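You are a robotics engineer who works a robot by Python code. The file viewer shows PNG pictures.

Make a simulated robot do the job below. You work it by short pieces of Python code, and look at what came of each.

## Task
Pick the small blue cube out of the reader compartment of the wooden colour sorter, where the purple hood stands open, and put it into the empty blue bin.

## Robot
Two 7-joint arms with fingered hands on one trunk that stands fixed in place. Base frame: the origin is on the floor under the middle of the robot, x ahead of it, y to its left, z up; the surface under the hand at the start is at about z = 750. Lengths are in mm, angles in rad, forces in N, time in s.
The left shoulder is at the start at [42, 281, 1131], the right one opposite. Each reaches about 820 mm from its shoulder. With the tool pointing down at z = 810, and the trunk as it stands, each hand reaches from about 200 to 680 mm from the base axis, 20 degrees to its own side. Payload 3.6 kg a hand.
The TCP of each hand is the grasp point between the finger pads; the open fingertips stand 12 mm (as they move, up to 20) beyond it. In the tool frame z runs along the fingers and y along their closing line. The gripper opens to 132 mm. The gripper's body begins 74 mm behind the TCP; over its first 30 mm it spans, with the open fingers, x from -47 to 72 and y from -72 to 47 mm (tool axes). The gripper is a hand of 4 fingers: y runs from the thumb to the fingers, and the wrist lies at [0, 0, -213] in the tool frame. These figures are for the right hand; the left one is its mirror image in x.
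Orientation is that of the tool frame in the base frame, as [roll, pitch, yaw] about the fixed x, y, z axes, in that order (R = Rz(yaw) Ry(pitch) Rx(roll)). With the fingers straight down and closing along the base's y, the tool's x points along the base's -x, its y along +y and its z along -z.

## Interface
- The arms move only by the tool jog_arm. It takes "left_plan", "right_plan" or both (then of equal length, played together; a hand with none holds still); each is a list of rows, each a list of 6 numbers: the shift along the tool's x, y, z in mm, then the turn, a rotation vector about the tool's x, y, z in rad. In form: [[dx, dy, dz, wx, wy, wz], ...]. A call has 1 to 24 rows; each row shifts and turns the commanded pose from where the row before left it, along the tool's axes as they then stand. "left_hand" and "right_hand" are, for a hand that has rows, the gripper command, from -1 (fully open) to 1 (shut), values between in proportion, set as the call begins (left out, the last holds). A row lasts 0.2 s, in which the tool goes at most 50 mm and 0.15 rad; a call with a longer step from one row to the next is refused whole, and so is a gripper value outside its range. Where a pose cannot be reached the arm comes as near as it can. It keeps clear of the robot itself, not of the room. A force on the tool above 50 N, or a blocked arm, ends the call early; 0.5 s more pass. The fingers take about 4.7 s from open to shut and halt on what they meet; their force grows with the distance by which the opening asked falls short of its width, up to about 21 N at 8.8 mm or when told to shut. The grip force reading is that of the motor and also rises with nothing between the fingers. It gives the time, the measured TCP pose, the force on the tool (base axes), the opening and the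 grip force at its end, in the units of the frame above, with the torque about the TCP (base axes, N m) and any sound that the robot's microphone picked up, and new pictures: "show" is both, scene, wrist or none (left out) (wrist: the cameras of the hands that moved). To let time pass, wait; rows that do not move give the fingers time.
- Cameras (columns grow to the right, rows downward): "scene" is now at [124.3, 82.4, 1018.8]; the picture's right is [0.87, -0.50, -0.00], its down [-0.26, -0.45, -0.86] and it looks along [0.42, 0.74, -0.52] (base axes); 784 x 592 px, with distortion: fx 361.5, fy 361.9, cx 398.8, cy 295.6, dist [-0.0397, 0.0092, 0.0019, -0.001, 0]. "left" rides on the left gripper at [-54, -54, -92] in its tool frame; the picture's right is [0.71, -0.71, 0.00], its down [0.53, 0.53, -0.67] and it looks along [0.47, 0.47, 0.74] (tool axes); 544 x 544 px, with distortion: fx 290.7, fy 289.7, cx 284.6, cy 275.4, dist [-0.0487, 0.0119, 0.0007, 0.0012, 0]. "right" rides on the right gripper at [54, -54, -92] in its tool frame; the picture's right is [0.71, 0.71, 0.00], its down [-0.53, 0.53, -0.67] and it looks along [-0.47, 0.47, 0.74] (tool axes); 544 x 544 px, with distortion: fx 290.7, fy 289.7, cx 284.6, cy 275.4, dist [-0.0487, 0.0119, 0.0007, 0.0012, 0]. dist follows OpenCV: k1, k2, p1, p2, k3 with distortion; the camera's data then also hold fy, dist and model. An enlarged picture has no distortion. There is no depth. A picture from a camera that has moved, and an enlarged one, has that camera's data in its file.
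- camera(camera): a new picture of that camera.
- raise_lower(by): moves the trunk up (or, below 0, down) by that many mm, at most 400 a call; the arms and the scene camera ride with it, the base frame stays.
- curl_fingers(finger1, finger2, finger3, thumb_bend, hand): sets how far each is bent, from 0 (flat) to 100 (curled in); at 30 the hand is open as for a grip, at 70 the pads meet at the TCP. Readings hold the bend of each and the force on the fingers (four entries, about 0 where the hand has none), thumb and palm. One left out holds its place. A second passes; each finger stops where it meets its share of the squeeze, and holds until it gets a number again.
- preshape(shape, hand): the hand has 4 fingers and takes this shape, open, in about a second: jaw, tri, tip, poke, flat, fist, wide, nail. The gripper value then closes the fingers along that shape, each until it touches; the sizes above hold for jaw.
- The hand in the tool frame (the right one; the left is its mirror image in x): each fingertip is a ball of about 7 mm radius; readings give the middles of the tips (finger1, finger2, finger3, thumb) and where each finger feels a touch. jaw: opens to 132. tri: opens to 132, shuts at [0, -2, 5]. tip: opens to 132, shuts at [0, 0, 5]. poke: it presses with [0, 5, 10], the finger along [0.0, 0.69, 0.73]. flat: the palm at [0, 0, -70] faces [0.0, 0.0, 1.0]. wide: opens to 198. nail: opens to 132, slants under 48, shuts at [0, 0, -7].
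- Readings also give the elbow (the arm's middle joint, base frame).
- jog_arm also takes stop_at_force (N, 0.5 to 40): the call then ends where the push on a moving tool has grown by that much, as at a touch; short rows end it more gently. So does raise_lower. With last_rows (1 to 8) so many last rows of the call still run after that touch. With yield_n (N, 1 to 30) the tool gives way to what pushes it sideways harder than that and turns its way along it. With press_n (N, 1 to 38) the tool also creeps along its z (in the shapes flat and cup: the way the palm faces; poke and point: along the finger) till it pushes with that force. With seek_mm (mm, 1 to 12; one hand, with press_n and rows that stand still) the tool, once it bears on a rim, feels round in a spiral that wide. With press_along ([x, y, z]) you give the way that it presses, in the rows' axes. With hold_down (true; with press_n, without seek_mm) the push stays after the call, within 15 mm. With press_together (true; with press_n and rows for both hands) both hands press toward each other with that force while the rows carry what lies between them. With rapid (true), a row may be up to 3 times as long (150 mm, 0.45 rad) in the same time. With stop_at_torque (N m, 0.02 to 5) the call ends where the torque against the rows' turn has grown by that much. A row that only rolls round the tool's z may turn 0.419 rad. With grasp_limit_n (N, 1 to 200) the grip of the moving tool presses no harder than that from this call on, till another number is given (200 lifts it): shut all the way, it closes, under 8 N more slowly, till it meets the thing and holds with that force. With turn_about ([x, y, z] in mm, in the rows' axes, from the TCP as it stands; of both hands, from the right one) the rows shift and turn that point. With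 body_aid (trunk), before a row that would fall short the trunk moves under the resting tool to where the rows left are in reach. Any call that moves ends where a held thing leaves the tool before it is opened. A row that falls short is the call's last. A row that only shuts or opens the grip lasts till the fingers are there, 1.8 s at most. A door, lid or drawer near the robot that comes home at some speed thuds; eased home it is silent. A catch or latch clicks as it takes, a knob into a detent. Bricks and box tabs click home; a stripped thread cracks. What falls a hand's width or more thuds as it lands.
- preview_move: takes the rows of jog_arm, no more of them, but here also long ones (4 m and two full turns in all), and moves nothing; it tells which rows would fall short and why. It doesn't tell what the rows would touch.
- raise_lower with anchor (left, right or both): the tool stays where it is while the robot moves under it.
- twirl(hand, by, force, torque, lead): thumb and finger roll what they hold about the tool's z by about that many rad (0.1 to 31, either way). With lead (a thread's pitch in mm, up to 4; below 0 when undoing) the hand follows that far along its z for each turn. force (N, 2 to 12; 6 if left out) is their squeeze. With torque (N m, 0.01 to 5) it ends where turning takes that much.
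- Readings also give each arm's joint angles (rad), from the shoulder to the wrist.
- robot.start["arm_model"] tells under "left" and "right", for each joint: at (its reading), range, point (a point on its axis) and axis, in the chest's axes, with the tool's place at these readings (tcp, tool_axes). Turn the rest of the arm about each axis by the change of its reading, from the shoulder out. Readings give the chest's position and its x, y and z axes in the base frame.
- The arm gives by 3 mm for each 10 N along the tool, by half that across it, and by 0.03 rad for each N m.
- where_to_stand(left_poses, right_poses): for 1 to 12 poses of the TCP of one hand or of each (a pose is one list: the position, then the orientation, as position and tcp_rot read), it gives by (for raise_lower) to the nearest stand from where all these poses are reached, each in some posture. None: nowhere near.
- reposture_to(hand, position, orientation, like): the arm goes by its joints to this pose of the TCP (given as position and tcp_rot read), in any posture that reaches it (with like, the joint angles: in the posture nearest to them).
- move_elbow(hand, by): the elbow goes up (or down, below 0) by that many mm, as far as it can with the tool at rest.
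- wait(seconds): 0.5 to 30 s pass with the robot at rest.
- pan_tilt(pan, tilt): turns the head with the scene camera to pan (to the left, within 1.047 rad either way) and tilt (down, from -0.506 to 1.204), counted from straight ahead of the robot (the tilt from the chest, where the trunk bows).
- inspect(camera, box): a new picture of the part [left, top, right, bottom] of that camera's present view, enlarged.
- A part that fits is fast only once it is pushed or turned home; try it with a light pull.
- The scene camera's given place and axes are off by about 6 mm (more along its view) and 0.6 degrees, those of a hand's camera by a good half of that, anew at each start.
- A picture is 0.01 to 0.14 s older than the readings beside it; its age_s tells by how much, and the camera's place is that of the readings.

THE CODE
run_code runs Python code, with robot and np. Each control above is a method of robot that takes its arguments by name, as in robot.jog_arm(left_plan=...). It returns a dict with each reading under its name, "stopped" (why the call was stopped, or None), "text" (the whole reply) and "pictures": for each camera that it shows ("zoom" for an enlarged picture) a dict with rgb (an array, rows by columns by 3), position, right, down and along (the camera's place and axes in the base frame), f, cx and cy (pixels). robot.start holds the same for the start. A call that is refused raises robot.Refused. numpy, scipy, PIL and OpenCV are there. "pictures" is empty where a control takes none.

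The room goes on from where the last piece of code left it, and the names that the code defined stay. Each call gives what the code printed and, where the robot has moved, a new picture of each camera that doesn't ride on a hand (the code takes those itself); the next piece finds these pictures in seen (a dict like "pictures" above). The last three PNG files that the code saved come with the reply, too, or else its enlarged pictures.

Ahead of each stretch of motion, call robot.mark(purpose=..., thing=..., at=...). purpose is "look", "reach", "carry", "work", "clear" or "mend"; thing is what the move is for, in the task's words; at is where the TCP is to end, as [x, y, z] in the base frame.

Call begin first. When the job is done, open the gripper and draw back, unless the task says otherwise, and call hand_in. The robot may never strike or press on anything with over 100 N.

Request:
begin()

```text
The code runs in /workdir/runs/start0.
clock: 0.0
left_position: [314.5, 366.7, 1040.0]
left_tcp_rot: [-3.141, -0.002, 3.14]
left_contact_force: [0.1, 0.5, -0.1]
left_ft_torque: [-0.01, 0.01, -0.03]
left_width: 132.0
left_finger_force: 0.1
left_shape: jaw
left_bend: [30.0, 30.0, 30.0, 30.0]
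left_finger forces: [0.0, 0.1, 0.1, 0.0, 0.0, 0.1]
left_fingertips: [[-72.3, 0.0, 5.0], [-0.3, 73.1, 4.9], [73.4, 0.1, 5.3], [-0.3, -73.5, 5.1]]
left_joint angles: [0.796, 1.553, -0.283, 2.257, -1.234, 1.861, -0.593]
left_elbow: [139.0, 576.1, 1161.6]
right_position: [415.9, 50.5, 1030.5]
right_tcp_rot: [-3.141, -0.003, -3.14]
right_contact_force: [-0.1, 0.7, 0.3]
right_ft_torque: [0.0, -0.02, 0.01]
right_width: 131.9
right_finger_force: 0.1
right_shape: jaw
right_bend: [30.0, 30.0, 30.0, 30.0]
right_finger forces: [0.1, 0.1, 0.1, 0.0, 0.0, 0.1]
right_fingertips: [[72.5, -0.1, 4.5], [0.1, 72.4, 4.2], [-72.0, -0.4, 5.8], [0.0, -73.0, 4.9]]
right_joint angles: [1.682, 0.253, -1.018, 1.379, 1.58, -1.827, -0.106]
right_elbow: [356.1, -223.2, 1172.5]
trunk travel left (down, up): [-402.0, 274.0]
chest position: [8.4, 0.5, 1124.9]
chest axes: [[0.9993, 0.0004, -0.038], [-0.0004, 1.0, -0.0001], [0.038, 0.0001, 0.9993]]
head pan, tilt: [1.051, 0.545]
at 0 s; pictures: scene
```

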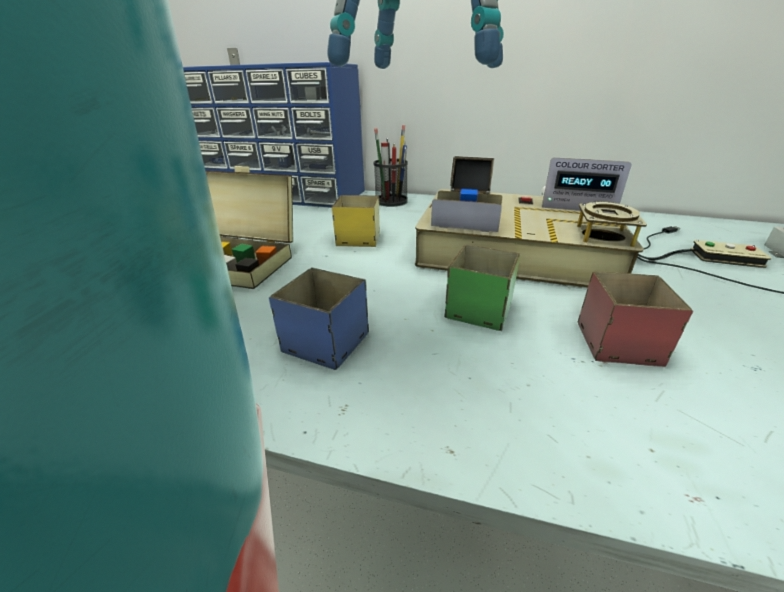

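```python
from PIL import Image
import json
print(robot.start.keys())
print(robot.start['arm_model'])
P={k:v for k,v in robot.start['pictures']['scene'].items() if k!='rgb'};print(P)
z=robot.inspect(camera='scene',box=[410,140,540,260]); Z0=z['pictures']['zoom']
Image.fromarray(Z0['rgb']).save('z0.png')
l=robot.camera(camera='left'); L0=l['pictures']['left']; Image.fromarray(L0['rgb']).save('l0.png')
r=robot.camera(camera='right'); R0=r['pictures']['right']; Image.fromarray(R0['rgb']).save('r0.png')
for p in (Z0,L0,R0): print({k:v for k,v in p.items() if k!='rgb'}, p['rgb'].shape)
```

```text
dict_keys(['stopped', 'text', 'clock', 'left_position', 'left_tcp_rot', 'left_contact_force', 'left_ft_torque', 'left_width', 'left_finger_force', 'left_shape', 'left_bend', 'left_finger forces', 'left_fingertips', 'left_joint angles', 'left_elbow', 'right_position', 'right_tcp_rot', 'right_contact_force', 'right_ft_torque', 'right_width', 'right_finger_force', 'right_shape', 'right_bend', 'right_finger forces', 'right_fingertips', 'right_joint angles', 'right_elbow', 'trunk travel left (down, up)', 'chest position', 'chest axes', 'head pan, tilt', 'pictures', 'arm_model'])
{'left': {'at': [0.79604, 1.55404, -0.28187, 2.25654, -1.2343, 1.86, -0.59324], 'range': [[-1.15192, 2.96706], [-0.40143, 2.56563], [-2.56563, 2.56563], [0.03491, 2.51327], [-2.86234, 2.86234], [-2.00713, 2.00713], [-3.00197, 3.00197]], 'point': [[19.0, 214.5, 1.5], [33.4, 280.8, 7.3], [54.2, 371.7, 14.1], [127.9, 577.3, 43.2], [197.2, 521.8, 81.4], [300.0, 366.2, 141.2], [302.1, 366.2, 86.3]], 'axis': [[0.0002, -0.9553, -0.2956], [0.699, -0.2112, 0.6832], [-0.2226, -0.9722, -0.0728], [0.4583, -0.0384, -0.8879], [-0.525, 0.7945, -0.3053], [0.8283, 0.5594, 0.0316], [-0.038, -0.0001, 0.9993]], 'slides': [False, False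, False, False, False, False, False], 'tcp': [308.1, 366.2, -71.5], 'tool_axes': [[-0.9993, -0.0004, -0.038], [-0.0004, 1.0, 0.0], [0.038, 0.0001, -0.9993]]}, 'right': {'at': [1.68337, 0.25342, -1.01683, 1.37933, 1.57952, -1.82753, -0.10612], 'range': [[-1.15192, 2.96706], [-0.40143, 2.56563], [-2.56563, 2.56563], [0.03491, 2.51327], [-2.86234, 2.86234], [-2.00713, 2.00713], [-3.00197, 3.00197]], 'point': [[19.0, -214.7, 1.5], [39.0, -276.1, 22.8], [131.9, -268.8, 31.7], [345.8, -223.7, 59.3], [383.2, -138.2, 84.4], [401.2, 50.2, 134.9], [403.3, 50.2, 79.9]], 'axis': [[-0.0002, -0.9554, 0.2955], [0.1131, -0.2936, -0.9492], [0.9925, 0.0777, 0.0942], [-0.0719, -0.2516, 0.9652], [0.092, 0.9619, 0.2576], [0.9938, -0.1051, 0.0377], [0.0379, 0.0, -0.9993]], 'slides': [False, False, False, False, False, False, False], 'tcp': [409.3, 50.2, -77.9], 'tool_axes': [[-0.9993, -0.0008, -0.0379], [-0.0008, 1.0, 0.0], [0.0379, 0.0, -0.9993]]}}
{'position': array([ 124.3,   82.4, 1018.8]), 'right': array([ 8.676e-01, -4.973e-01, -7.000e-04]), 'down': array([-0.2582, -0.4494, -0.8552]), 'along': array([ 0.4249,  0.7421, -0.5183]), 'f': 361.5, 'cx': 398.8, 'cy': 295.6, 'fy': 361.9, 'dist': array([-0.0397,  0.0092,  0.0019, -0.001 ,  0.    ]), 'model': 'radial', 'age_s': 0.043}
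{'position': array([ 124.3,   82.4, 1018.8]), 'right': array([ 8.676e-01, -4.973e-01, -7.000e-04]), 'down': array([-0.2582, -0.4494, -0.8552]), 'along': array([ 0.4249,  0.7421, -0.5183]), 'f': 1745.4, 'cx': 18.6, 'cy': 763.0, 'age_s': 0.043} (591, 784, 3)
{'position': array([ 368.4,  312.4, 1130.7]), 'right': array([-0.7064, -0.7078,  0.    ]), 'down': array([-0.5264,  0.5254,  0.6686]), 'along': array([-0.4733,  0.4722, -0.7437]), 'f': 290.7, 'cx': 284.6, 'cy': 275.4, 'fy': 289.7, 'dist': array([-0.0487,  0.0119,  0.0007,  0.0012,  0.    ]), 'model': 'radial', 'age_s': 0.039} (544, 544, 3)
{'position': array([ 362.8,   -4.2, 1121.5]), 'right': array([-7.088e-01,  7.054e-01,  5.000e-04]), 'down': array([0.5257, 0.5279, 0.667 ]), 'along': array([ 0.4703,  0.473 , -0.745 ]), 'f': 290.7, 'cx': 284.6, 'cy': 275.4, 'fy': 289.7, 'dist': array([-0.0487,  0.0119,  0.0007,  0.0012,  0.    ]), 'model': 'radial', 'age_s': 0.043} (544, 544, 3)
at 0 s; pictures: z0.png, l0.png, r0.png
```

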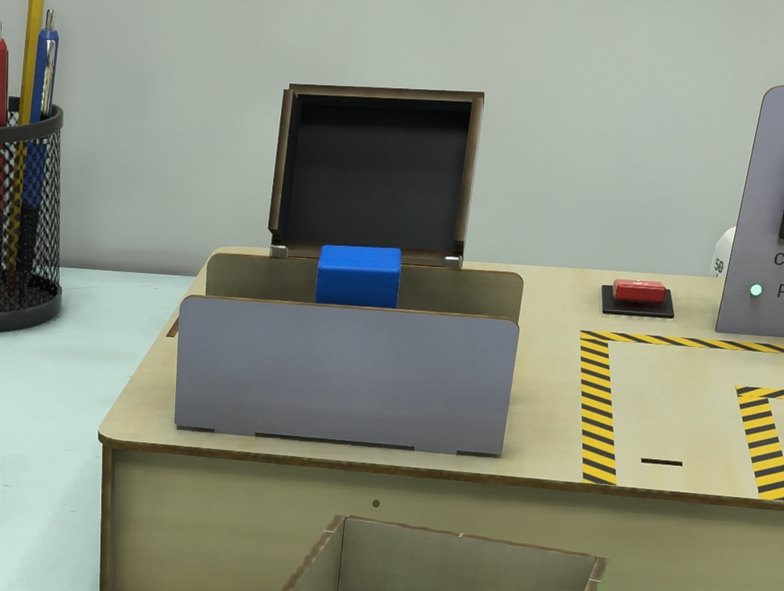

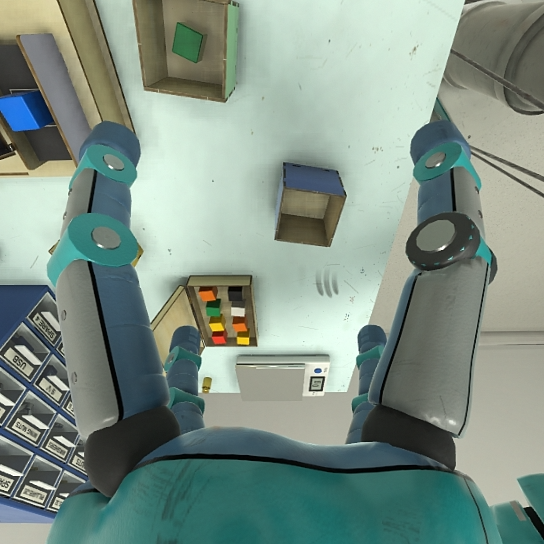

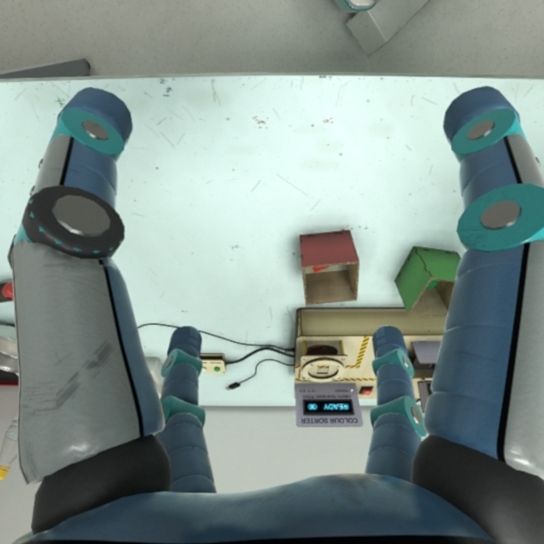

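```python
def insp(cam,box,name):
    z=robot.inspect(camera=cam,box=box)['pictures']['zoom']
    Image.fromarray(z['rgb']).save(name+'.png'); print(name,{k:v for k,v in z.items() if k!='rgb'}, z['rgb'].shape)
    return z
ZL=insp('left',[0,20,160,180],'zl')
ZLb=insp('left',[255,145,365,255],'zlb')
ZSb=insp('scene',[250,255,400,375],'zsb')
```

```text
zl {'position': array([ 368.4,  312.4, 1130.7]), 'right': array([-0.7064, -0.7078,  0.    ]), 'down': array([-0.5264,  0.5254,  0.6686]), 'along': array([-0.4733,  0.4722, -0.7437]), 'f': 904.5, 'cx': 937.7, 'cy': 845.1, 'age_s': 0.039} (544, 544, 3)
zlb {'position': array([ 368.4,  312.4, 1130.7]), 'right': array([-0.7064, -0.7078,  0.    ]), 'down': array([-0.5264,  0.5254,  0.6686]), 'along': array([-0.4733,  0.4722, -0.7437]), 'f': 1409.7, 'cx': 147.5, 'cy': 643.2, 'age_s': 0.039} (544, 544, 3)
zsb {'position': array([ 124.3,   82.4, 1018.8]), 'right': array([ 8.676e-01, -4.973e-01, -7.000e-04]), 'down': array([-0.2582, -0.4494, -0.8552]), 'along': array([ 0.4249,  0.7421, -0.5183]), 'f': 1771.3, 'cx': 755.7, 'cy': 200.7, 'age_s': 0.043} (591, 784, 3)
at 0 s; pictures: zl.png, zlb.png, zsb.png
```

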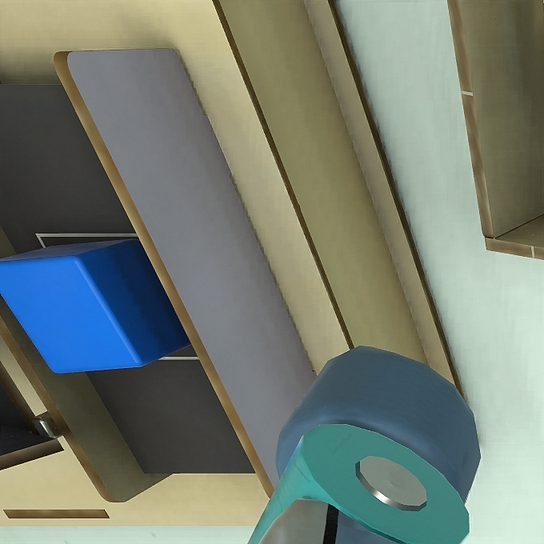

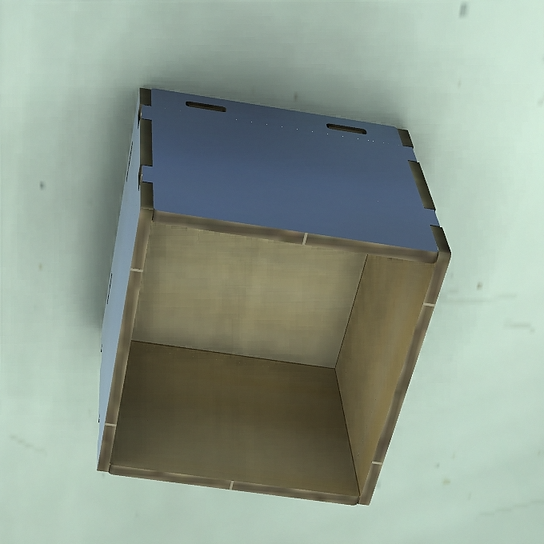

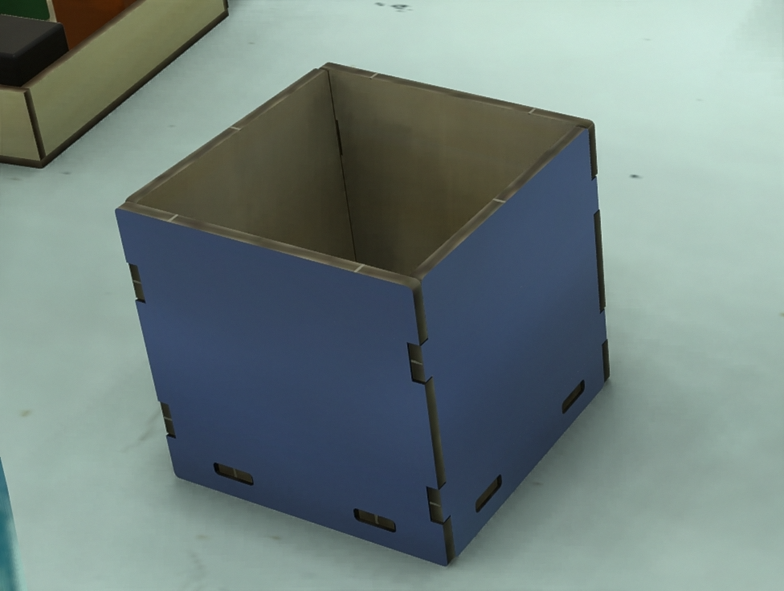

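```python
import cv2
np.set_printoptions(precision=1,suppress=True)
def ray(p,uv):
    if 'dist' in p and p.get('dist') is not None:
        K=np.array([[p['f'],0,p['cx']],[0,p.get('fy',p['f']),p['cy']],[0,0,1]])
        x,y=cv2.undistortPoints(np.array([[uv]],float),K,np.array(p['dist']))[0,0]
    else:
        x=(uv[0]-p['cx'])/p['f']; y=(uv[1]-p['cy'])/p['f']
    d=x*np.array(p['right'])+y*np.array(p['down'])+np.array(p['along'])
    return np.array(p['position'],float), d/np.linalg.norm(d)
def tri(*obs):
    A=np.zeros((3,3));b=np.zeros(3);rs=[ray(p,uv) for p,uv in obs]
    for o,d in rs:
        M=np.eye(3)-np.outer(d,d);A+=M;b+=M@o
    X=np.linalg.solve(A,b)
    return X,[round(float(np.linalg.norm(np.cross(X-o,d))),1) for o,d in rs]
def onz(p,uv,z):
    o,d=ray(p,uv);return o+d*(z-o[2])/d[2]
def proj(p,X):
    v=np.array(X,float)-p['position'];x=v@p['right']/(v@p['along']);y=v@p['down']/(v@p['along'])
    if 'dist' in p and p.get('dist') is not None:
        k1,k2,p1,p2,k3=p['dist'];r2=x*x+y*y;s=1+k1*r2+k2*r2*r2+k3*r2**3
        x,y=x*s+2*p1*x*y+p2*(r2+2*x*x),y*s+p1*(r2+2*y*y)+2*p2*x*y
    return np.array([p['f']*x+p['cx'],p.get('fy',p['f'])*y+p['cy']])
print('bin')
for a,b in [((420,283),(451,253)),((116,208),(369,505)),((328,63),(97,470)),((594,122),(141,208)),((449,566),(408,129)),((609,379),(139,88))]:
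    print(tri((ZSb,a),(ZLb,b)))
print('front wall: top right, bottom right')
for a,b in [((519,320),(62,52)),((502,455),(178,49))]:
    print(tri((Z0,a),(ZL,b)))
print('back wall top left')
print(tri((Z0,(208,254)),(ZL,(106,501))))
print('cube top front right, front left, back left')
for a,b in [((401,267),(80,256)),((318,264),(140,367)),((322,246),(53,373))]:
    print(tri((Z0,a),(ZL,b)))
print('hinge left', tri((Z0,(279,251)),(ZL,(46,426))))
Z1=insp('scene',[436,150,501,215],'z1')
ZL2=insp('left',[0,70,100,170],'zl2')
ZR=insp('right',[370,315,470,415],'zr')
```

```text
bin
(array([210.8, 369.4, 823.4]), [1.1, 1.1])
(array([165.7, 430.1, 822. ]), [0.5, 0.5])
(array([226.2, 473.3, 822.7]), [0.8, 0.8])
(array([269.6, 413.2, 822.8]), [1.0, 1.0])
(array([209.9, 369.7, 748.4]), [1.0, 1.0])
(array([270. , 413.9, 748.4]), [1.2, 1.2])
front wall: top right, bottom right
(array([504.4, 451.4, 863.4]), [1.4, 1.4])
(array([505.2, 451.4, 821.2]), [1.9, 1.9])
back wall top left
(array([470.1, 560. , 862.3]), [0.7, 0.7])
cube top front right, front left, back left
(array([487.2, 485.9, 873.4]), [1.7, 1.7])
(array([470.1, 503.9, 872.4]), [1.5, 1.5])
(array([486.1, 522.2, 871.6]), [1.5, 1.5])
hinge left (array([487.2, 545.2, 864.6]), [1.4, 1.4])
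z1 {'position': array([ 124.3,   82.4, 1018.8]), 'right': array([ 0.9, -0.5, -0. ]), 'down': array([-0.3, -0.4, -0.9]), 'along': array([ 0.4,  0.7, -0.5]), 'f': 3212.9, 'cx': -233.9, 'cy': 1309.1, 'age_s': 0.043} (591, 784, 3)
zl2 {'position': array([ 368.4,  312.4, 1130.7]), 'right': array([-0.7, -0.7,  0. ]), 'down': array([-0.5,  0.5,  0.7]), 'along': array([-0.5,  0.5, -0.7]), 'f': 1425.6, 'cx': 1474.1, 'cy': 1071.9, 'age_s': 0.039} (544, 544, 3)
zr {'position': array([ 362.8,   -4.2, 1121.5]), 'right': array([-0.7,  0.7,  0. ]), 'down': array([0.5, 0.5, 0.7]), 'along': array([ 0.5,  0.5, -0.7]), 'f': 1517.3, 'cx': -447.5, 'cy': -206.8, 'age_s': 0.043} (544, 544, 3)
at 0 s; pictures: z1.png, zl2.png, zr.png
```

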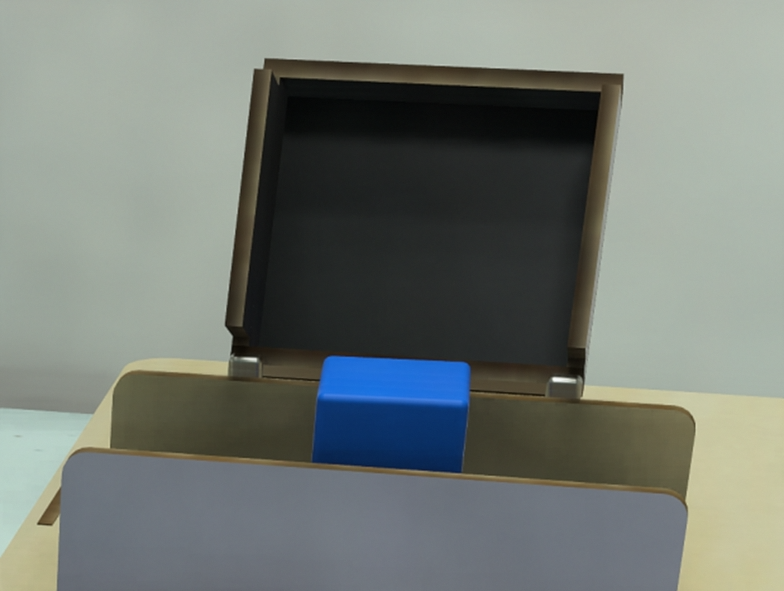

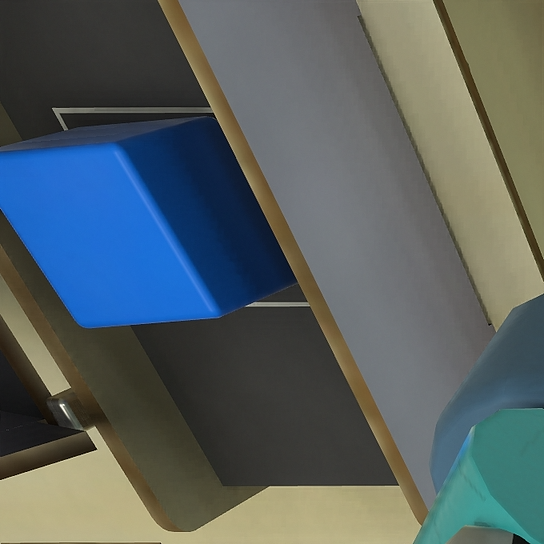

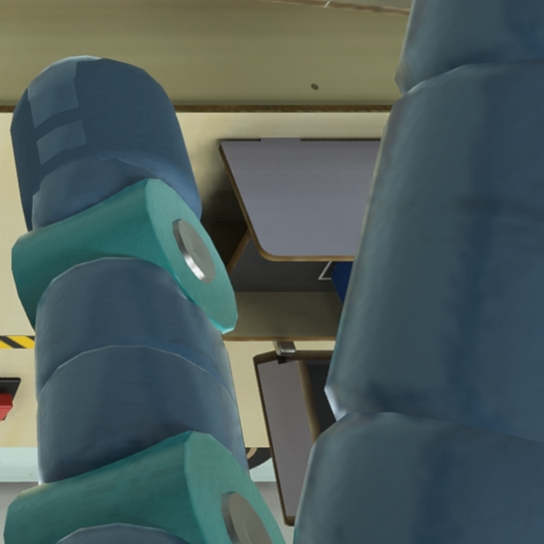

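```python
from scipy.spatial.transform import Rotation as Rot
S0=robot.start['pictures']['scene']
U=np.array([1,-1,0])/2**.5;V=np.array([1,1,0])/2**.5
C0=np.array([486.7,504,0])
def uvz(X): X=np.array(X)-C0; return np.array([X@U,X@V,X[2]])
def show(n,*obs):
    X,e=tri(*obs);print(n,X,uvz(X),e);return X
show('front wall bottom right',(Z0,(502,455)),(ZL,(178,49)),(ZR,(220,140)))
show('hinge right',(Z1,(565,386)),(ZR,(285,349)))
show('hinge left',(Z1,(245,365)),(ZL2,(66,410)))
show('hood top right back',(Z1,(623,100)),(ZR,(286,524)))
show('cube FR',(Z1,(467,402)),(ZL2,(118,146)))
show('cube FL',(Z1,(319,395)),(ZL2,(217,314)))
show('cube BL',(Z1,(327,357)),(ZL2,(84,326)))
show('marker FR?',(ZL2,(53,108)),(ZR,(319,278)))
for z in (905,910,915,920,925):
    print(z,uvz(onz(Z1,(265,59),z)),uvz(onz(Z1,(623,74),z)),uvz(onz(Z1,(255,70),z)))
print('front wall', uvz(onz(Z1,(75,449),863)),uvz(onz(Z1,(675,490),863)),'back',uvz(onz(Z1,(130,371),863)),uvz(onz(Z1,(680,405),863)))
print('front wall bottom', uvz(onz(Z0,(176,428),821)),uvz(onz(Z0,(502,455),821)))
print('sorter front edge', uvz(onz(Z0,(105,436),821)),uvz(onz(Z0,(780,500),821)))
print('green bin', [onz(S0,p,822) for p in [(447,267),(510,277),(520,252),(466,244)]])
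print('yellow bin', [onz(S0,p,822) for p in [(332,207),(375,208),(379,196),(339,195)]])
print('bin floor', [ (z,onz(ZLb,(335,368),z),onz(ZLb,(132,340),z)) for z in (752,756,760,764)])
print(robot.where_to_stand(left_poses=[[487,504,866,np.pi,0,np.pi+np.pi/4-2*np.pi],[487,504,960,np.pi,0,-3*np.pi/4],[218,421,790,np.pi,0,-3*np.pi/4]])['text'])
```

```text
front wall bottom right [503.9 450.7 822.6] [ 49.8 -25.5 822.6] [2.5, 1.5, 1.0]
hinge right [524.9 502.6 867.5] [ 28.   26.  867.5] [1.9, 1.9]
hinge left [487.4 545.3 864.8] [-28.7  29.7 864.8] [1.2, 1.2]
hood top right back [552.8 526.6 908.8] [ 30.8  62.7 908.8] [2.2, 2.2]
cube FR [488.3 487.8 871.8] [ 12.6 -10.3 871.8] [1.7, 1.7]
cube FL [470.5 503.8 871.6] [-11.3 -11.6 871.6] [1.4, 1.4]
cube BL [485.5 521.  872.1] [-12.9  11.1 872.1] [1.6, 1.6]
marker FR? [506.  505.4 850.1] [ 12.6  14.6 850.1] [0.1, 0.1]
905 [-36.   95.7 905. ] [ 30.5  97.8 905. ] [-36.3  84.1 905. ]
910 [-32.6  67.1 910. ] [ 31.   69.2 910. ] [-32.9  56.  910. ]
915 [-29.2  38.6 915. ] [ 31.5  40.5 915. ] [-29.5  28.  915. ]
920 [-25.7  10.  920. ] [ 32.   11.9 920. ] [-26.   -0.1 920. ]
925 [-22.3 -18.6 925. ] [ 32.5 -16.8 925. ] [-22.6 -28.1 925. ]
front wall [-48.4 -24.5 863. ] [ 49.3 -21.9 863. ] back [-47.7  26.  863. ] [ 48.7  29.1 863. ]
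front wall bottom [-49.3 -26.8 821. ] [ 52.2 -23.8 821. ]
sorter front edge [-69.6 -39.6 821. ] [131.4 -39.3 821. ]
green bin [array([369.4, 393. , 822. ]), array([417.5, 336.2, 822. ]), array([479.8, 380.9, 822. ]), array([434.2, 437. , 822. ])]
yellow bin [array([333.7, 686.6, 822. ]), array([397.1, 642.8, 822. ]), array([437.6, 706.5, 822. ]), array([373.1, 752.4, 822. ])]
bin floor [(752, array([167.2, 431.7, 752. ]), array([218.1, 469. , 752. ])), (756, array([169.3, 430.5, 756. ]), array([219.7, 467.3, 756. ])), (760, array([171.4, 429.2, 760. ]), array([221.2, 465.7, 760. ])), (764, array([173.6, 428. , 764. ]), array([222.8, 464. , 764. ]))]
by: 0.0
at 0 s; pictures: scene
```

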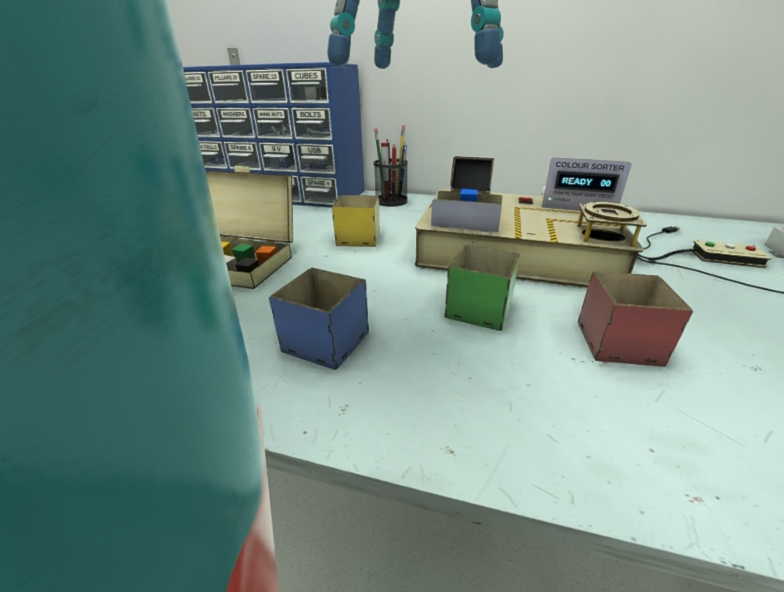

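```python
def toolcam(p,st):
    R=Rot.from_euler('xyz',st['left_tcp_rot']).as_matrix();t=np.array(st['left_position'])
    q=dict(p);q['position']=R.T@(p['position']-t)
    for k in('right','down','along'):q[k]=R.T@p[k]
    return q
def onplane(p,uv,ax,val):
    o,d=ray(p,uv);return o+d*(val-o[ax])/d[ax]
T0=toolcam(L0,robot.start);print(T0['position'])
for off in (8,9,10,11,12):
    print(off,'f1',onplane(T0,(113,161),1,-off),onplane(T0,(106,237),1,-off),'th',onplane(T0,(436,159),0,-off),onplane(T0,(437,235),0,-off))
ZF=insp('scene',[310,0,520,90],'zf')
ZF2=insp('left',[140,310,260,430],'zf2')
print(robot.preview_move(left_plan=[[-172,137,100,0,0,-np.pi/4],[0,0,74,0,0,0]])['text'])
```

```text
[-53.8 -54.3 -90.8]
8 f1 [-65.1  -8.  -22.7] [-56.1  -8.  -45.2] th [ -8.  -62.9 -16.7] [ -8.  -53.  -40.9]
9 f1 [-64.9  -9.  -24.2] [-56.   -9.  -46.1] th [ -9.  -62.7 -18.3] [ -9. -53. -42.]
10 f1 [-64.7 -10.  -25.6] [-56.  -10.  -47.1] th [-10.  -62.5 -19.9] [-10.  -53.  -43.1]
11 f1 [-64.4 -11.  -27.1] [-55.9 -11.  -48.1] th [-11.  -62.3 -21.5] [-11.  -53.1 -44.2]
12 f1 [-64.2 -12.  -28.6] [-55.9 -12.  -49.1] th [-12.  -62.2 -23.1] [-12.  -53.1 -45.3]
zf {'position': array([ 124.3,   82.4, 1018.8]), 'right': array([ 0.9, -0.5, -0. ]), 'down': array([-0.3, -0.4, -0.9]), 'along': array([ 0.4,  0.7, -0.5]), 'f': 1309.7, 'cx': 329.7, 'cy': 1138.5, 'age_s': 0.043} (591, 784, 3)
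zf2 {'position': array([ 368.4,  312.4, 1130.7]), 'right': array([-0.7, -0.7,  0. ]), 'down': array([-0.5,  0.5,  0.7]), 'along': array([-0.5,  0.5, -0.7]), 'f': 1274.6, 'cx': 651.3, 'cy': -152.6, 'age_s': 0.039} (544, 544, 3)
every row is in reach
left fingertips at the last pose, as now bent (base frame): [[537.0, 555.0, 862.0], [434.0, 555.0, 862.0], [434.0, 452.0, 862.0], [538.0, 452.0, 862.0]]
at 0 s; pictures: scene, zf.png, zf2.png
```

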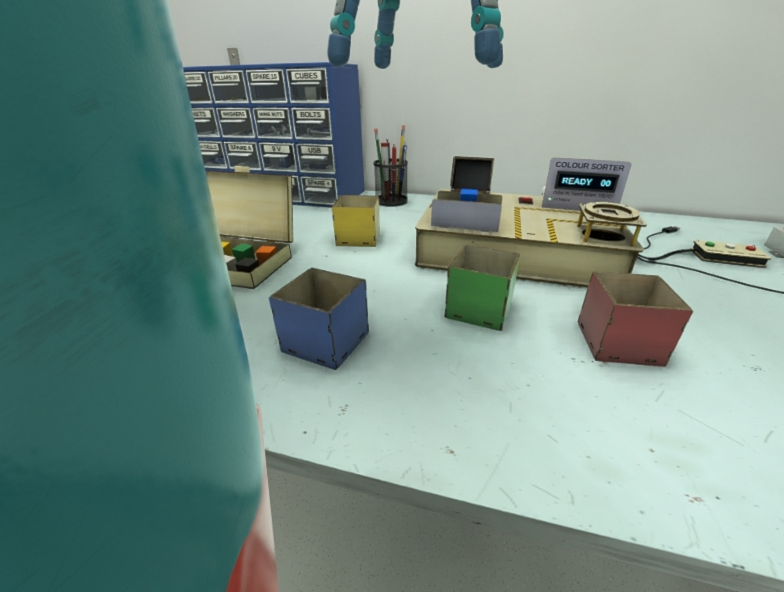

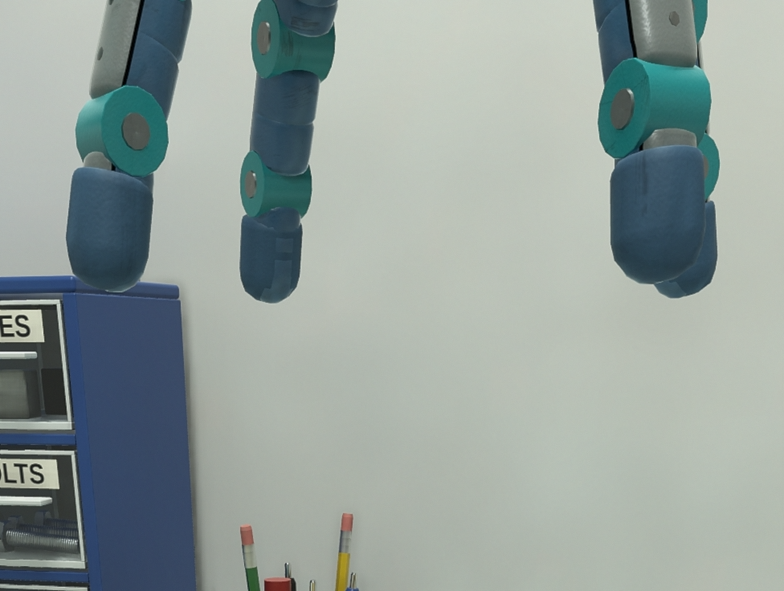

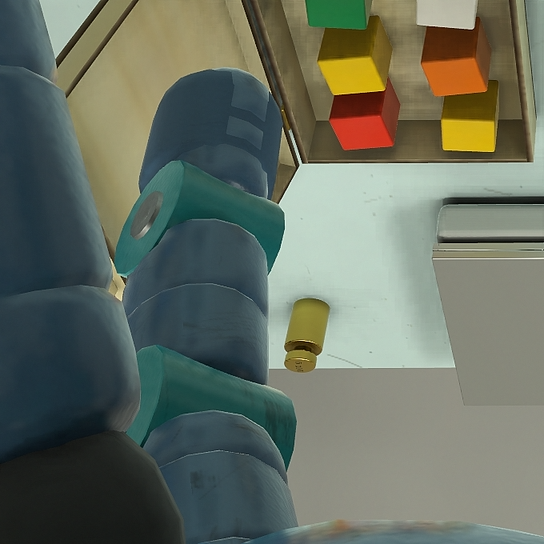

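```python
robot.mark(purpose='reach',thing='small blue cube',at=[487,504,865])
st=robot.preshape(shape='tip',hand='left');print(st['text'])
L1=robot.camera(camera='left')['pictures']['left'];Image.fromarray(L1['rgb']).save('l1.png')
ZF=insp('scene',[290,0,540,90],'zf')
```

```text
clock: 0.9
left_position: [314.5, 367.2, 1039.7]
left_tcp_rot: [-3.141, -0.003, 3.14]
left_contact_force: [0.2, -0.3, 1.3]
left_ft_torque: [0.02, 0.0, 0.01]
left_width: 132.0
left_finger_force: 0.0
left_shape: tip
left_bend: [7.0, 30.0, 7.0, 23.0]
left_finger forces: [0.0, 0.0, 0.0, 0.0, 0.1, 0.0]
left_fingertips: [[-94.7, 0.3, -7.8], [-0.3, 73.1, 4.9], [94.7, -0.3, -8.3], [-0.3, -73.5, 5.1]]
left_joint angles: [0.792, 1.555, -0.281, 2.255, -1.234, 1.859, -0.597]
left_elbow: [136.1, 579.8, 1166.7]
right_position: [415.9, 51.0, 1030.2]
right_tcp_rot: [-3.141, -0.003, -3.14]
right_contact_force: [0.2, 0.7, -0.2]
right_ft_torque: [0.0, -0.01, -0.03]
right_width: 131.9
right_finger_force: 0.0
right_shape: jaw
right_bend: [30.0, 30.0, 30.0, 30.0]
right_finger forces: [0.1, 0.1, 0.1, 0.1, 0.1, 0.1]
right_fingertips: [[72.5, -0.1, 4.5], [0.1, 72.4, 4.2], [-72.0, -0.4, 5.8], [0.0, -73.0, 4.9]]
right_joint angles: [1.684, 0.251, -1.018, 1.377, 1.58, -1.827, -0.106]
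right_elbow: [356.8, -223.6, 1169.6]
trunk travel left (down, up): [-402.0, 274.0]
chest position: [8.4, 0.5, 1124.9]
chest axes: [[0.9993, 0.0003, -0.038], [-0.0003, 1.0, -0.0001], [0.038, 0.0001, 0.9993]]
head pan, tilt: [1.051, 0.545]
zf {'position': array([ 124.3,   82.4, 1018.8]), 'right': array([ 0.9, -0.5, -0. ]), 'down': array([-0.3, -0.4, -0.9]), 'along': array([ 0.4,  0.7, -0.5]), 'f': 1099.0, 'cx': 339.4, 'cy': 955.2, 'age_s': 0.046} (591, 784, 3)
at 1 s; pictures: scene, l1.png, zf.png
```

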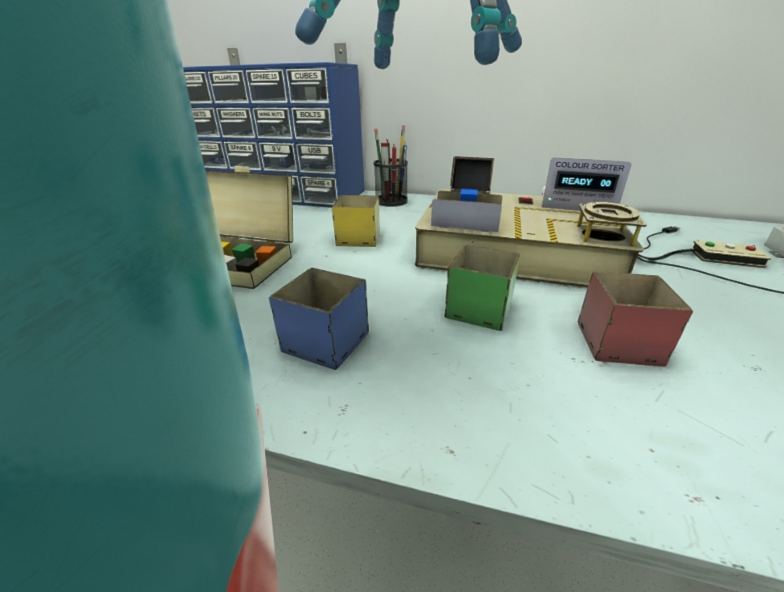

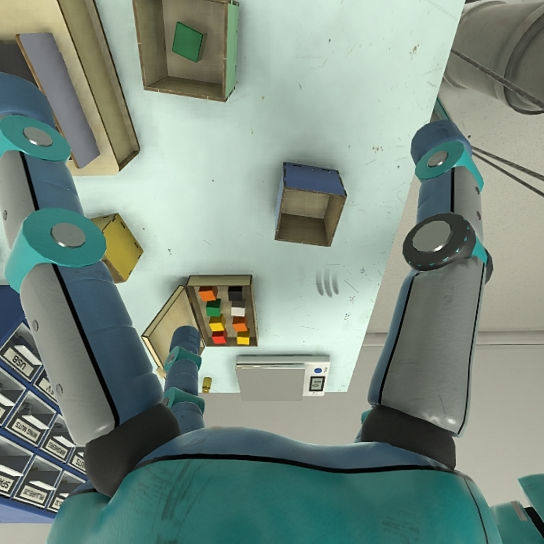

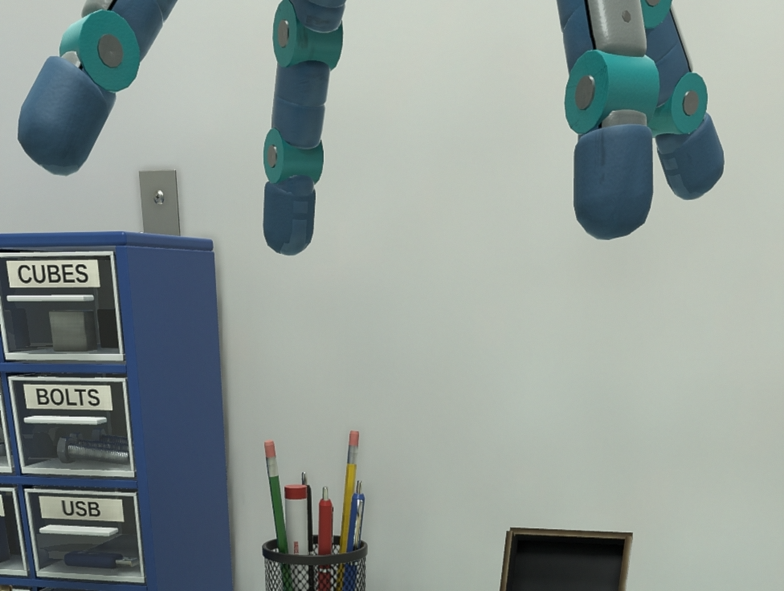

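```python
T1=toolcam(L1,st);TS=toolcam(ZF,st)
for off in (7,8,9,10):
    print(off,'f1',onplane(T1,(38,136),1,-off),onplane(T1,(68,235),1,-off),'th',onplane(T1,(438,158),0,-off),onplane(T1,(431,236),0,-off))
    print('   scene f3',onplane(TS,(110,50),1,-off),onplane(TS,(58,136),1,0),'f1',onplane(TS,(690,103),1,-off),onplane(TS,(693,170),1,0),onplane(TS,(655,-5),1,-off))
    print('   scene f2',onplane(TS,(274,156),0,off),onplane(TS,(284,33),0,off),onplane(TS,(288,229),0,0))
```

```text
7 f1 [-76.9  -7.  -31.2] [-60.8  -7.  -49.7] th [ -7.  -62.9 -15.9] [ -7.  -51.3 -39.7]
   scene f3 [ 85.9  -7.  -21.4] [96.7  0.  -7. ] f1 [-78.5  -7.  -22.4] [-89.9   0.   -8.5] [-61.6  -7.  -43.3]
   scene f2 [  7.   74.1 -13. ] [  7.   66.1 -40.3] [ 0.  79.4  4.8]
8 f1 [-76.4  -8.  -32.5] [-60.7  -8.  -50.5] th [ -8.  -62.7 -17.5] [ -8.  -51.4 -40.8]
   scene f3 [ 86.3  -8.  -21.3] [96.7  0.  -7. ] f1 [-77.6  -8.  -22.3] [-89.9   0.   -8.5] [-60.7  -8.  -43.1]
   scene f2 [  8.   72.1 -12.8] [  8.   64.2 -39.9] [ 0.  79.4  4.8]
9 f1 [-75.9  -9.  -33.8] [-60.5  -9.  -51.4] th [ -9.  -62.5 -19.1] [ -9.  -51.4 -41.9]
   scene f3 [ 86.6  -9.  -21.1] [96.7  0.  -7. ] f1 [-76.6  -9.  -22.1] [-89.9   0.   -8.5] [-59.8  -9.  -42.8]
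   scene f2 [  9.   70.1 -12.6] [  9.   62.3 -39.6] [ 0.  79.4  4.8]
10 f1 [-75.4 -10.  -35.1] [-60.4 -10.  -52.3] th [-10.  -62.3 -20.7] [-10.  -51.5 -43. ]
   scene f3 [ 87.  -10.  -20.9] [96.7  0.  -7. ] f1 [-75.6 -10.  -22. ] [-89.9   0.   -8.5] [-58.9 -10.  -42.6]
   scene f2 [ 10.   68.2 -12.4] [ 10.   60.4 -39.2] [ 0.  79.4  4.8]
at 1 s; pictures: none, as the robot has not moved
```

```python
ZG=insp('scene',[430,230,540,335],'zg')
ZLg=insp('left',[120,0,250,130],'zlg')
ZRg=insp('right',[385,235,475,325],'zrg')
```

```text
zg {'position': array([ 124.3,   82.4, 1018.8]), 'right': array([ 0.9, -0.5, -0. ]), 'down': array([-0.3, -0.4, -0.9]), 'along': array([ 0.4,  0.7, -0.5]), 'f': 2020.0, 'cx': -93.6, 'cy': 370.2, 'age_s': 0.046} (591, 784, 3)
zlg {'position': array([ 368.4,  313.4, 1130.8]), 'right': array([-0.7, -0.7, -0. ]), 'down': array([-0.5,  0.5,  0.7]), 'along': array([-0.5,  0.5, -0.7]), 'f': 1111.3, 'cx': 670.1, 'cy': 1109.4, 'age_s': 0.043} (544, 544, 3)
zrg {'position': array([ 362.9,   -3.7, 1121.2]), 'right': array([-0.7,  0.7,  0. ]), 'down': array([0.5, 0.5, 0.7]), 'along': array([ 0.5,  0.5, -0.7]), 'f': 1699.4, 'cx': -589.5, 'cy': 245.0, 'age_s': 0.047} (544, 544, 3)
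at 1 s; pictures: zg.png, zlg.png, zrg.png
```

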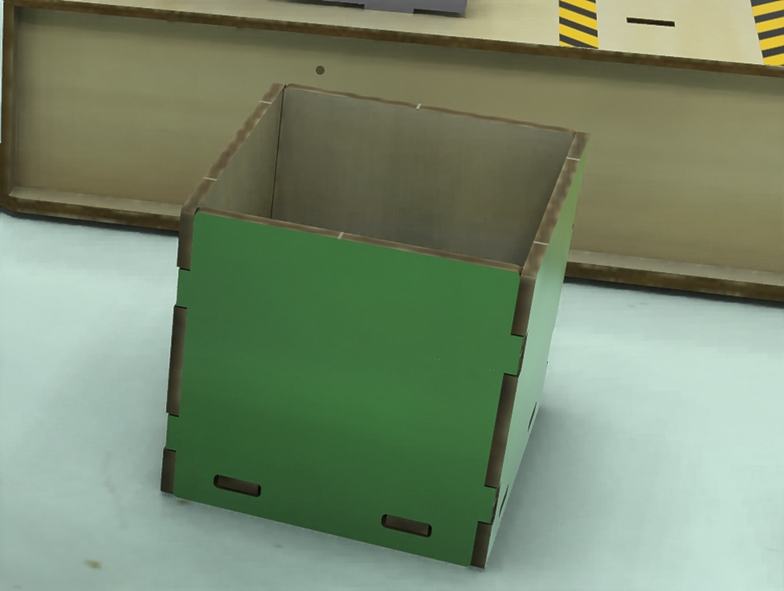

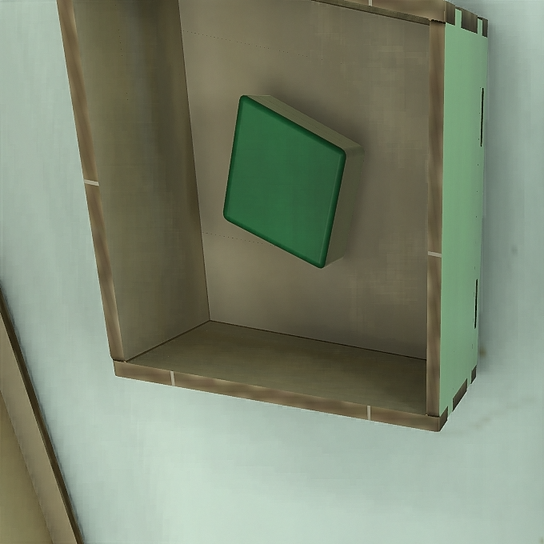

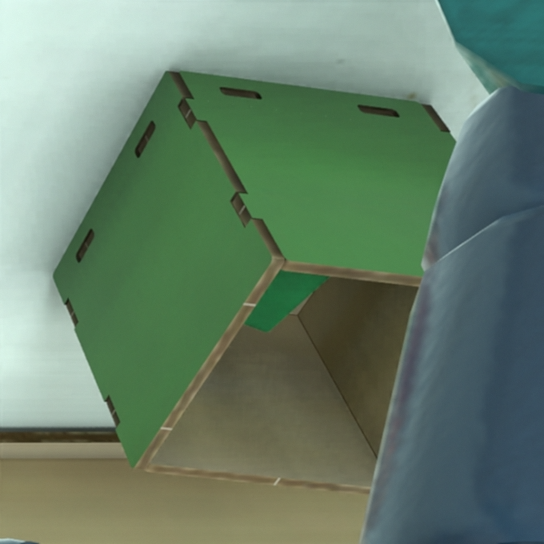

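```python
show('green BL',(ZG,(275,83)),(ZLg,(115,375)));show('green FL',(ZG,(184,208)),(ZLg,(440,431)));show('green BR',(ZG,(590,133)),(ZRg,(135,470)))
from scipy.spatial.transform import Slerp
Zv=np.array([0,0,1.])
def pose(st): return np.array(st['left_position'],float),Rot.from_euler('xyz',st['left_tcp_rot']).as_matrix()
def rows_from(p,R,poses):
    out=[]
    for q,Q in poses:
        out.append([*map(float,R.T@(q-p)),*map(float,Rot.from_matrix(R.T@Q).as_rotvec())]);p,R=q,Q
    return out
def ease(n): t=np.arange(1,n+1)/n; return t*t*(3-2*t)
def bez(pts,s):
    pts=[np.array(p,float) for p in pts]
    while len(pts)>1: pts=[a*(1-s)+b*s for a,b in zip(pts,pts[1:])]
    return pts[0]
def slerp(R,Q,s): return Slerp([0,1],Rot.from_matrix([R,Q]))(float(np.clip(s,0,1))).as_matrix()
def ori(tilt):
    t=np.radians(tilt);z=-np.cos(t)*Zv+np.sin(t)*V;y=-U;return np.column_stack([np.cross(y,z),y,z])
def brief(st):
    for k in ('stopped','clock','left_position','left_tcp_rot','left_contact_force','left_width','left_finger_force','left_bend','left_finger forces','left_fingertips','left_joint angles','left_elbow'):print(k,st.get(k))
    for k in st:
        if k not in robot.start:print(k,st[k])
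RG=ori(25);PC=np.array([486.7,504,863.]);PG=PC-5*RG[:,2]
PRE=PG-60*RG[:,2]
p,R=pose(st)
plan=rows_from(p,R,[(bez([p,PRE-70*RG[:,2],PRE],s),slerp(R,RG,s*1.1)) for s in ease(15)])
pv=robot.preview_move(left_plan=plan+[[0,0,60,0,0,0]]);print(pv['text'])
if 'every row is in reach' in pv['text']:
    robot.mark(purpose='reach',thing='small blue cube',at=[float(x) for x in PG])
    st=robot.jog_arm(left_plan=plan,left_hand=0.3,show='wrist');brief(st);print(PRE)
    L2=st['pictures']['left'];Image.fromarray(L2['rgb']).save('l2.png')
    Z2=insp('scene',[390,50,560,240],'z2')
```

```text
green BL [428.4 436.5 823.5] [  6.5 -88.9 823.5] [2.2, 2.2]
green FL [368.  391.9 824. ] [  -4.7 -163.2  824. ] [2.1, 2.1]
green BR [468.8 371.5 827.4] [  81.  -106.4  827.4] [1.3, 1.3]
every row is in reach
left fingertips at the last pose, as now bent (base frame): [[543.0, 561.0, 917.0], [435.0, 555.0, 865.0], [422.0, 439.0, 837.0], [538.0, 452.0, 865.0]]
stopped None
clock 4.8
left_position [466.3, 483.9, 925.4]
left_tcp_rot [-3.14, 0.438, -2.356]
left_contact_force [-1.0, 0.0, 0.5]
left_width 45.1
left_finger_force 0.0
left_bend [5.0, 56.0, 5.0, 56.0]
left_finger forces [0.0, 0.1, 0.0, 0.0, 0.0, 0.0]
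left_fingertips [[-96.4, 0.2, -9.8], [-0.4, 29.1, 5.9], [96.8, -0.1, -9.9], [-0.2, -30.5, 5.8]]
left_joint angles [0.677, 1.408, -0.585, 1.946, -2.07, 1.559, -0.141]
left_elbow [152.8, 571.6, 1106.1]
left joints allow a turn about the tool's z of [2.967, -3.491]
[467.3 484.6 921.9]
z2 {'position': array([ 124.3,   82.4, 1019.1]), 'right': array([ 0.9, -0.5, -0. ]), 'down': array([-0.3, -0.4, -0.9]), 'along': array([ 0.4,  0.7, -0.5]), 'f': 1085.3, 'cx': 156.1, 'cy': 758.3, 'age_s': 0.029} (591, 784, 3)
at 5 s; pictures: scene, l2.png, z2.png
```

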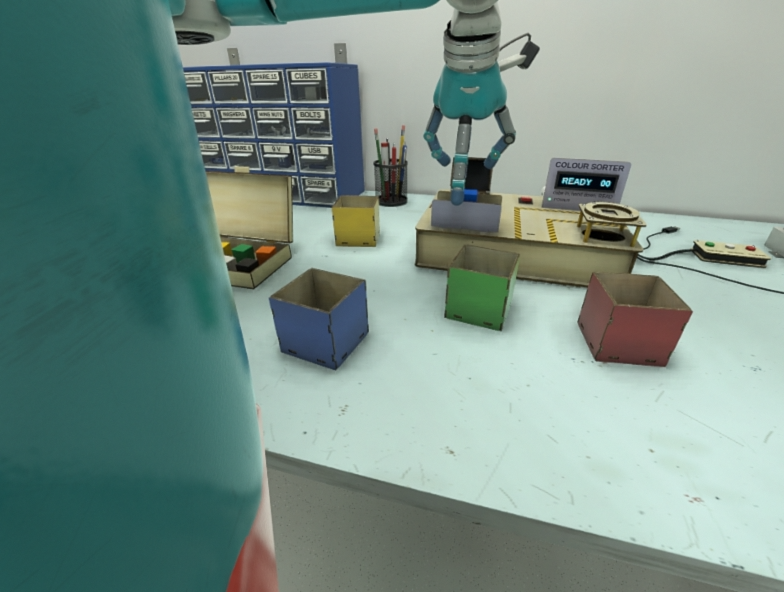

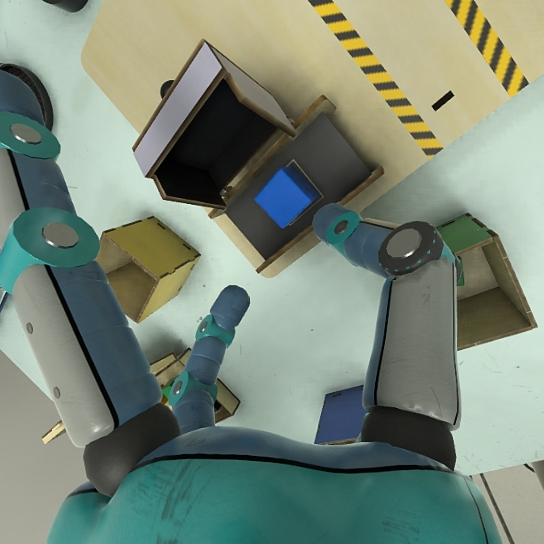

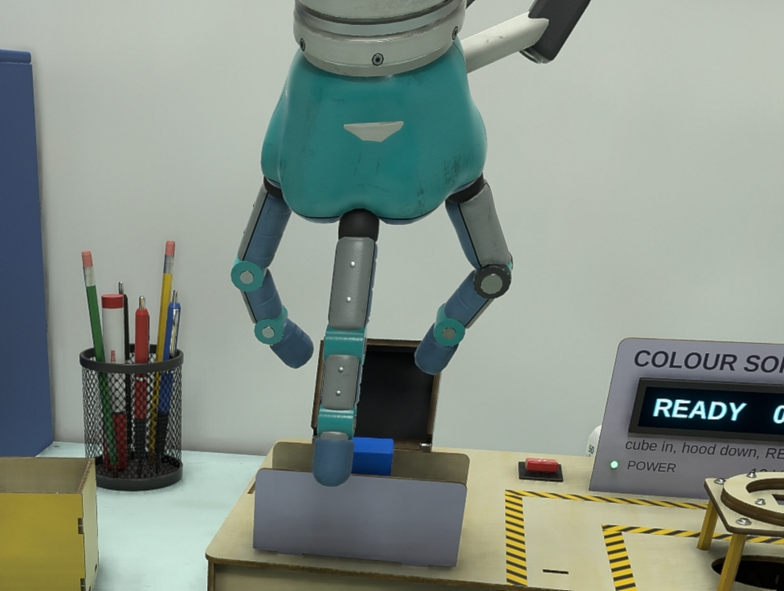

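```python
ZL3=insp('left',[230,140,340,250],'zl3')
ZL4=insp('left',[115,25,335,245],'zl4')
r=robot.camera(camera='left');print(r['text']);print(r['pictures']['left']['position'],L2['position'])
print(st['text'])
```

```text
zl3 {'position': array([ 510.9,  452.4, 1030. ]), 'right': array([ 0. , -1. , -0.3]), 'down': array([-0.9, -0.2,  0.4]), 'along': array([-0.4,  0.3, -0.9]), 'f': 1408.6, 'cx': 270.6, 'cy': 667.3, 'age_s': 0.026} (544, 544, 3)
zl4 {'position': array([ 510.9,  452.4, 1030. ]), 'right': array([ 0. , -1. , -0.3]), 'down': array([-0.9, -0.2,  0.4]), 'along': array([-0.4,  0.3, -0.9]), 'f': 680.2, 'cx': 419.3, 'cy': 615.4, 'age_s': 0.026} (544, 544, 3)
taken
[ 510.9  452.4 1030. ] [ 510.9  452.4 1030. ]
clock: 4.8
left_position: [466.3, 483.9, 925.4]
left_tcp_rot: [-3.14, 0.438, -2.356]
left_contact_force: [-1.0, 0.0, 0.5]
left_ft_torque: [-0.01, 0.0, 0.03]
left_width: 45.1
left_finger_force: 0.0
left_shape: tip
left_bend: [5.0, 56.0, 5.0, 56.0]
left_finger forces: [0.0, 0.1, 0.0, 0.0, 0.0, 0.0]
left_fingertips: [[-96.4, 0.2, -9.8], [-0.4, 29.1, 5.9], [96.8, -0.1, -9.9], [-0.2, -30.5, 5.8]]
left_joint angles: [0.677, 1.408, -0.585, 1.946, -2.07, 1.559, -0.141]
left_elbow: [152.8, 571.6, 1106.1]
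right_position: [416.1, 50.3, 1030.9]
right_tcp_rot: [-3.141, -0.003, -3.14]
right_contact_force: [0.5, -0.4, 0.6]
right_ft_torque: [0.01, 0.01, 0.04]
right_width: 131.9
right_finger_force: 0.1
right_shape: jaw
right_bend: [30.0, 30.0, 30.0, 30.0]
right_finger forces: [0.0, 0.1, 0.0, 0.0, 0.0, 0.1]
right_fingertips: [[72.5, -0.1, 4.5], [0.1, 72.4, 4.2], [-72.0, -0.4, 5.8], [0.0, -73.0, 4.9]]
right_joint angles: [1.682, 0.253, -1.016, 1.379, 1.58, -1.827, -0.108]
right_elbow: [356.5, -225.9, 1171.3]
left joints allow a turn about the tool's z of: [2.967, -3.491]
trunk travel left (down, up): [-402.0, 274.0]
chest position: [8.4, 0.5, 1125.2]
chest axes: [[0.9993, 0.0002, -0.0379], [-0.0002, 1.0, 0.0], [0.0379, 0.0001, 0.9993]]
head pan, tilt: [1.051, 0.545]
at 5 s; pictures: zl3.png, zl4.png
```

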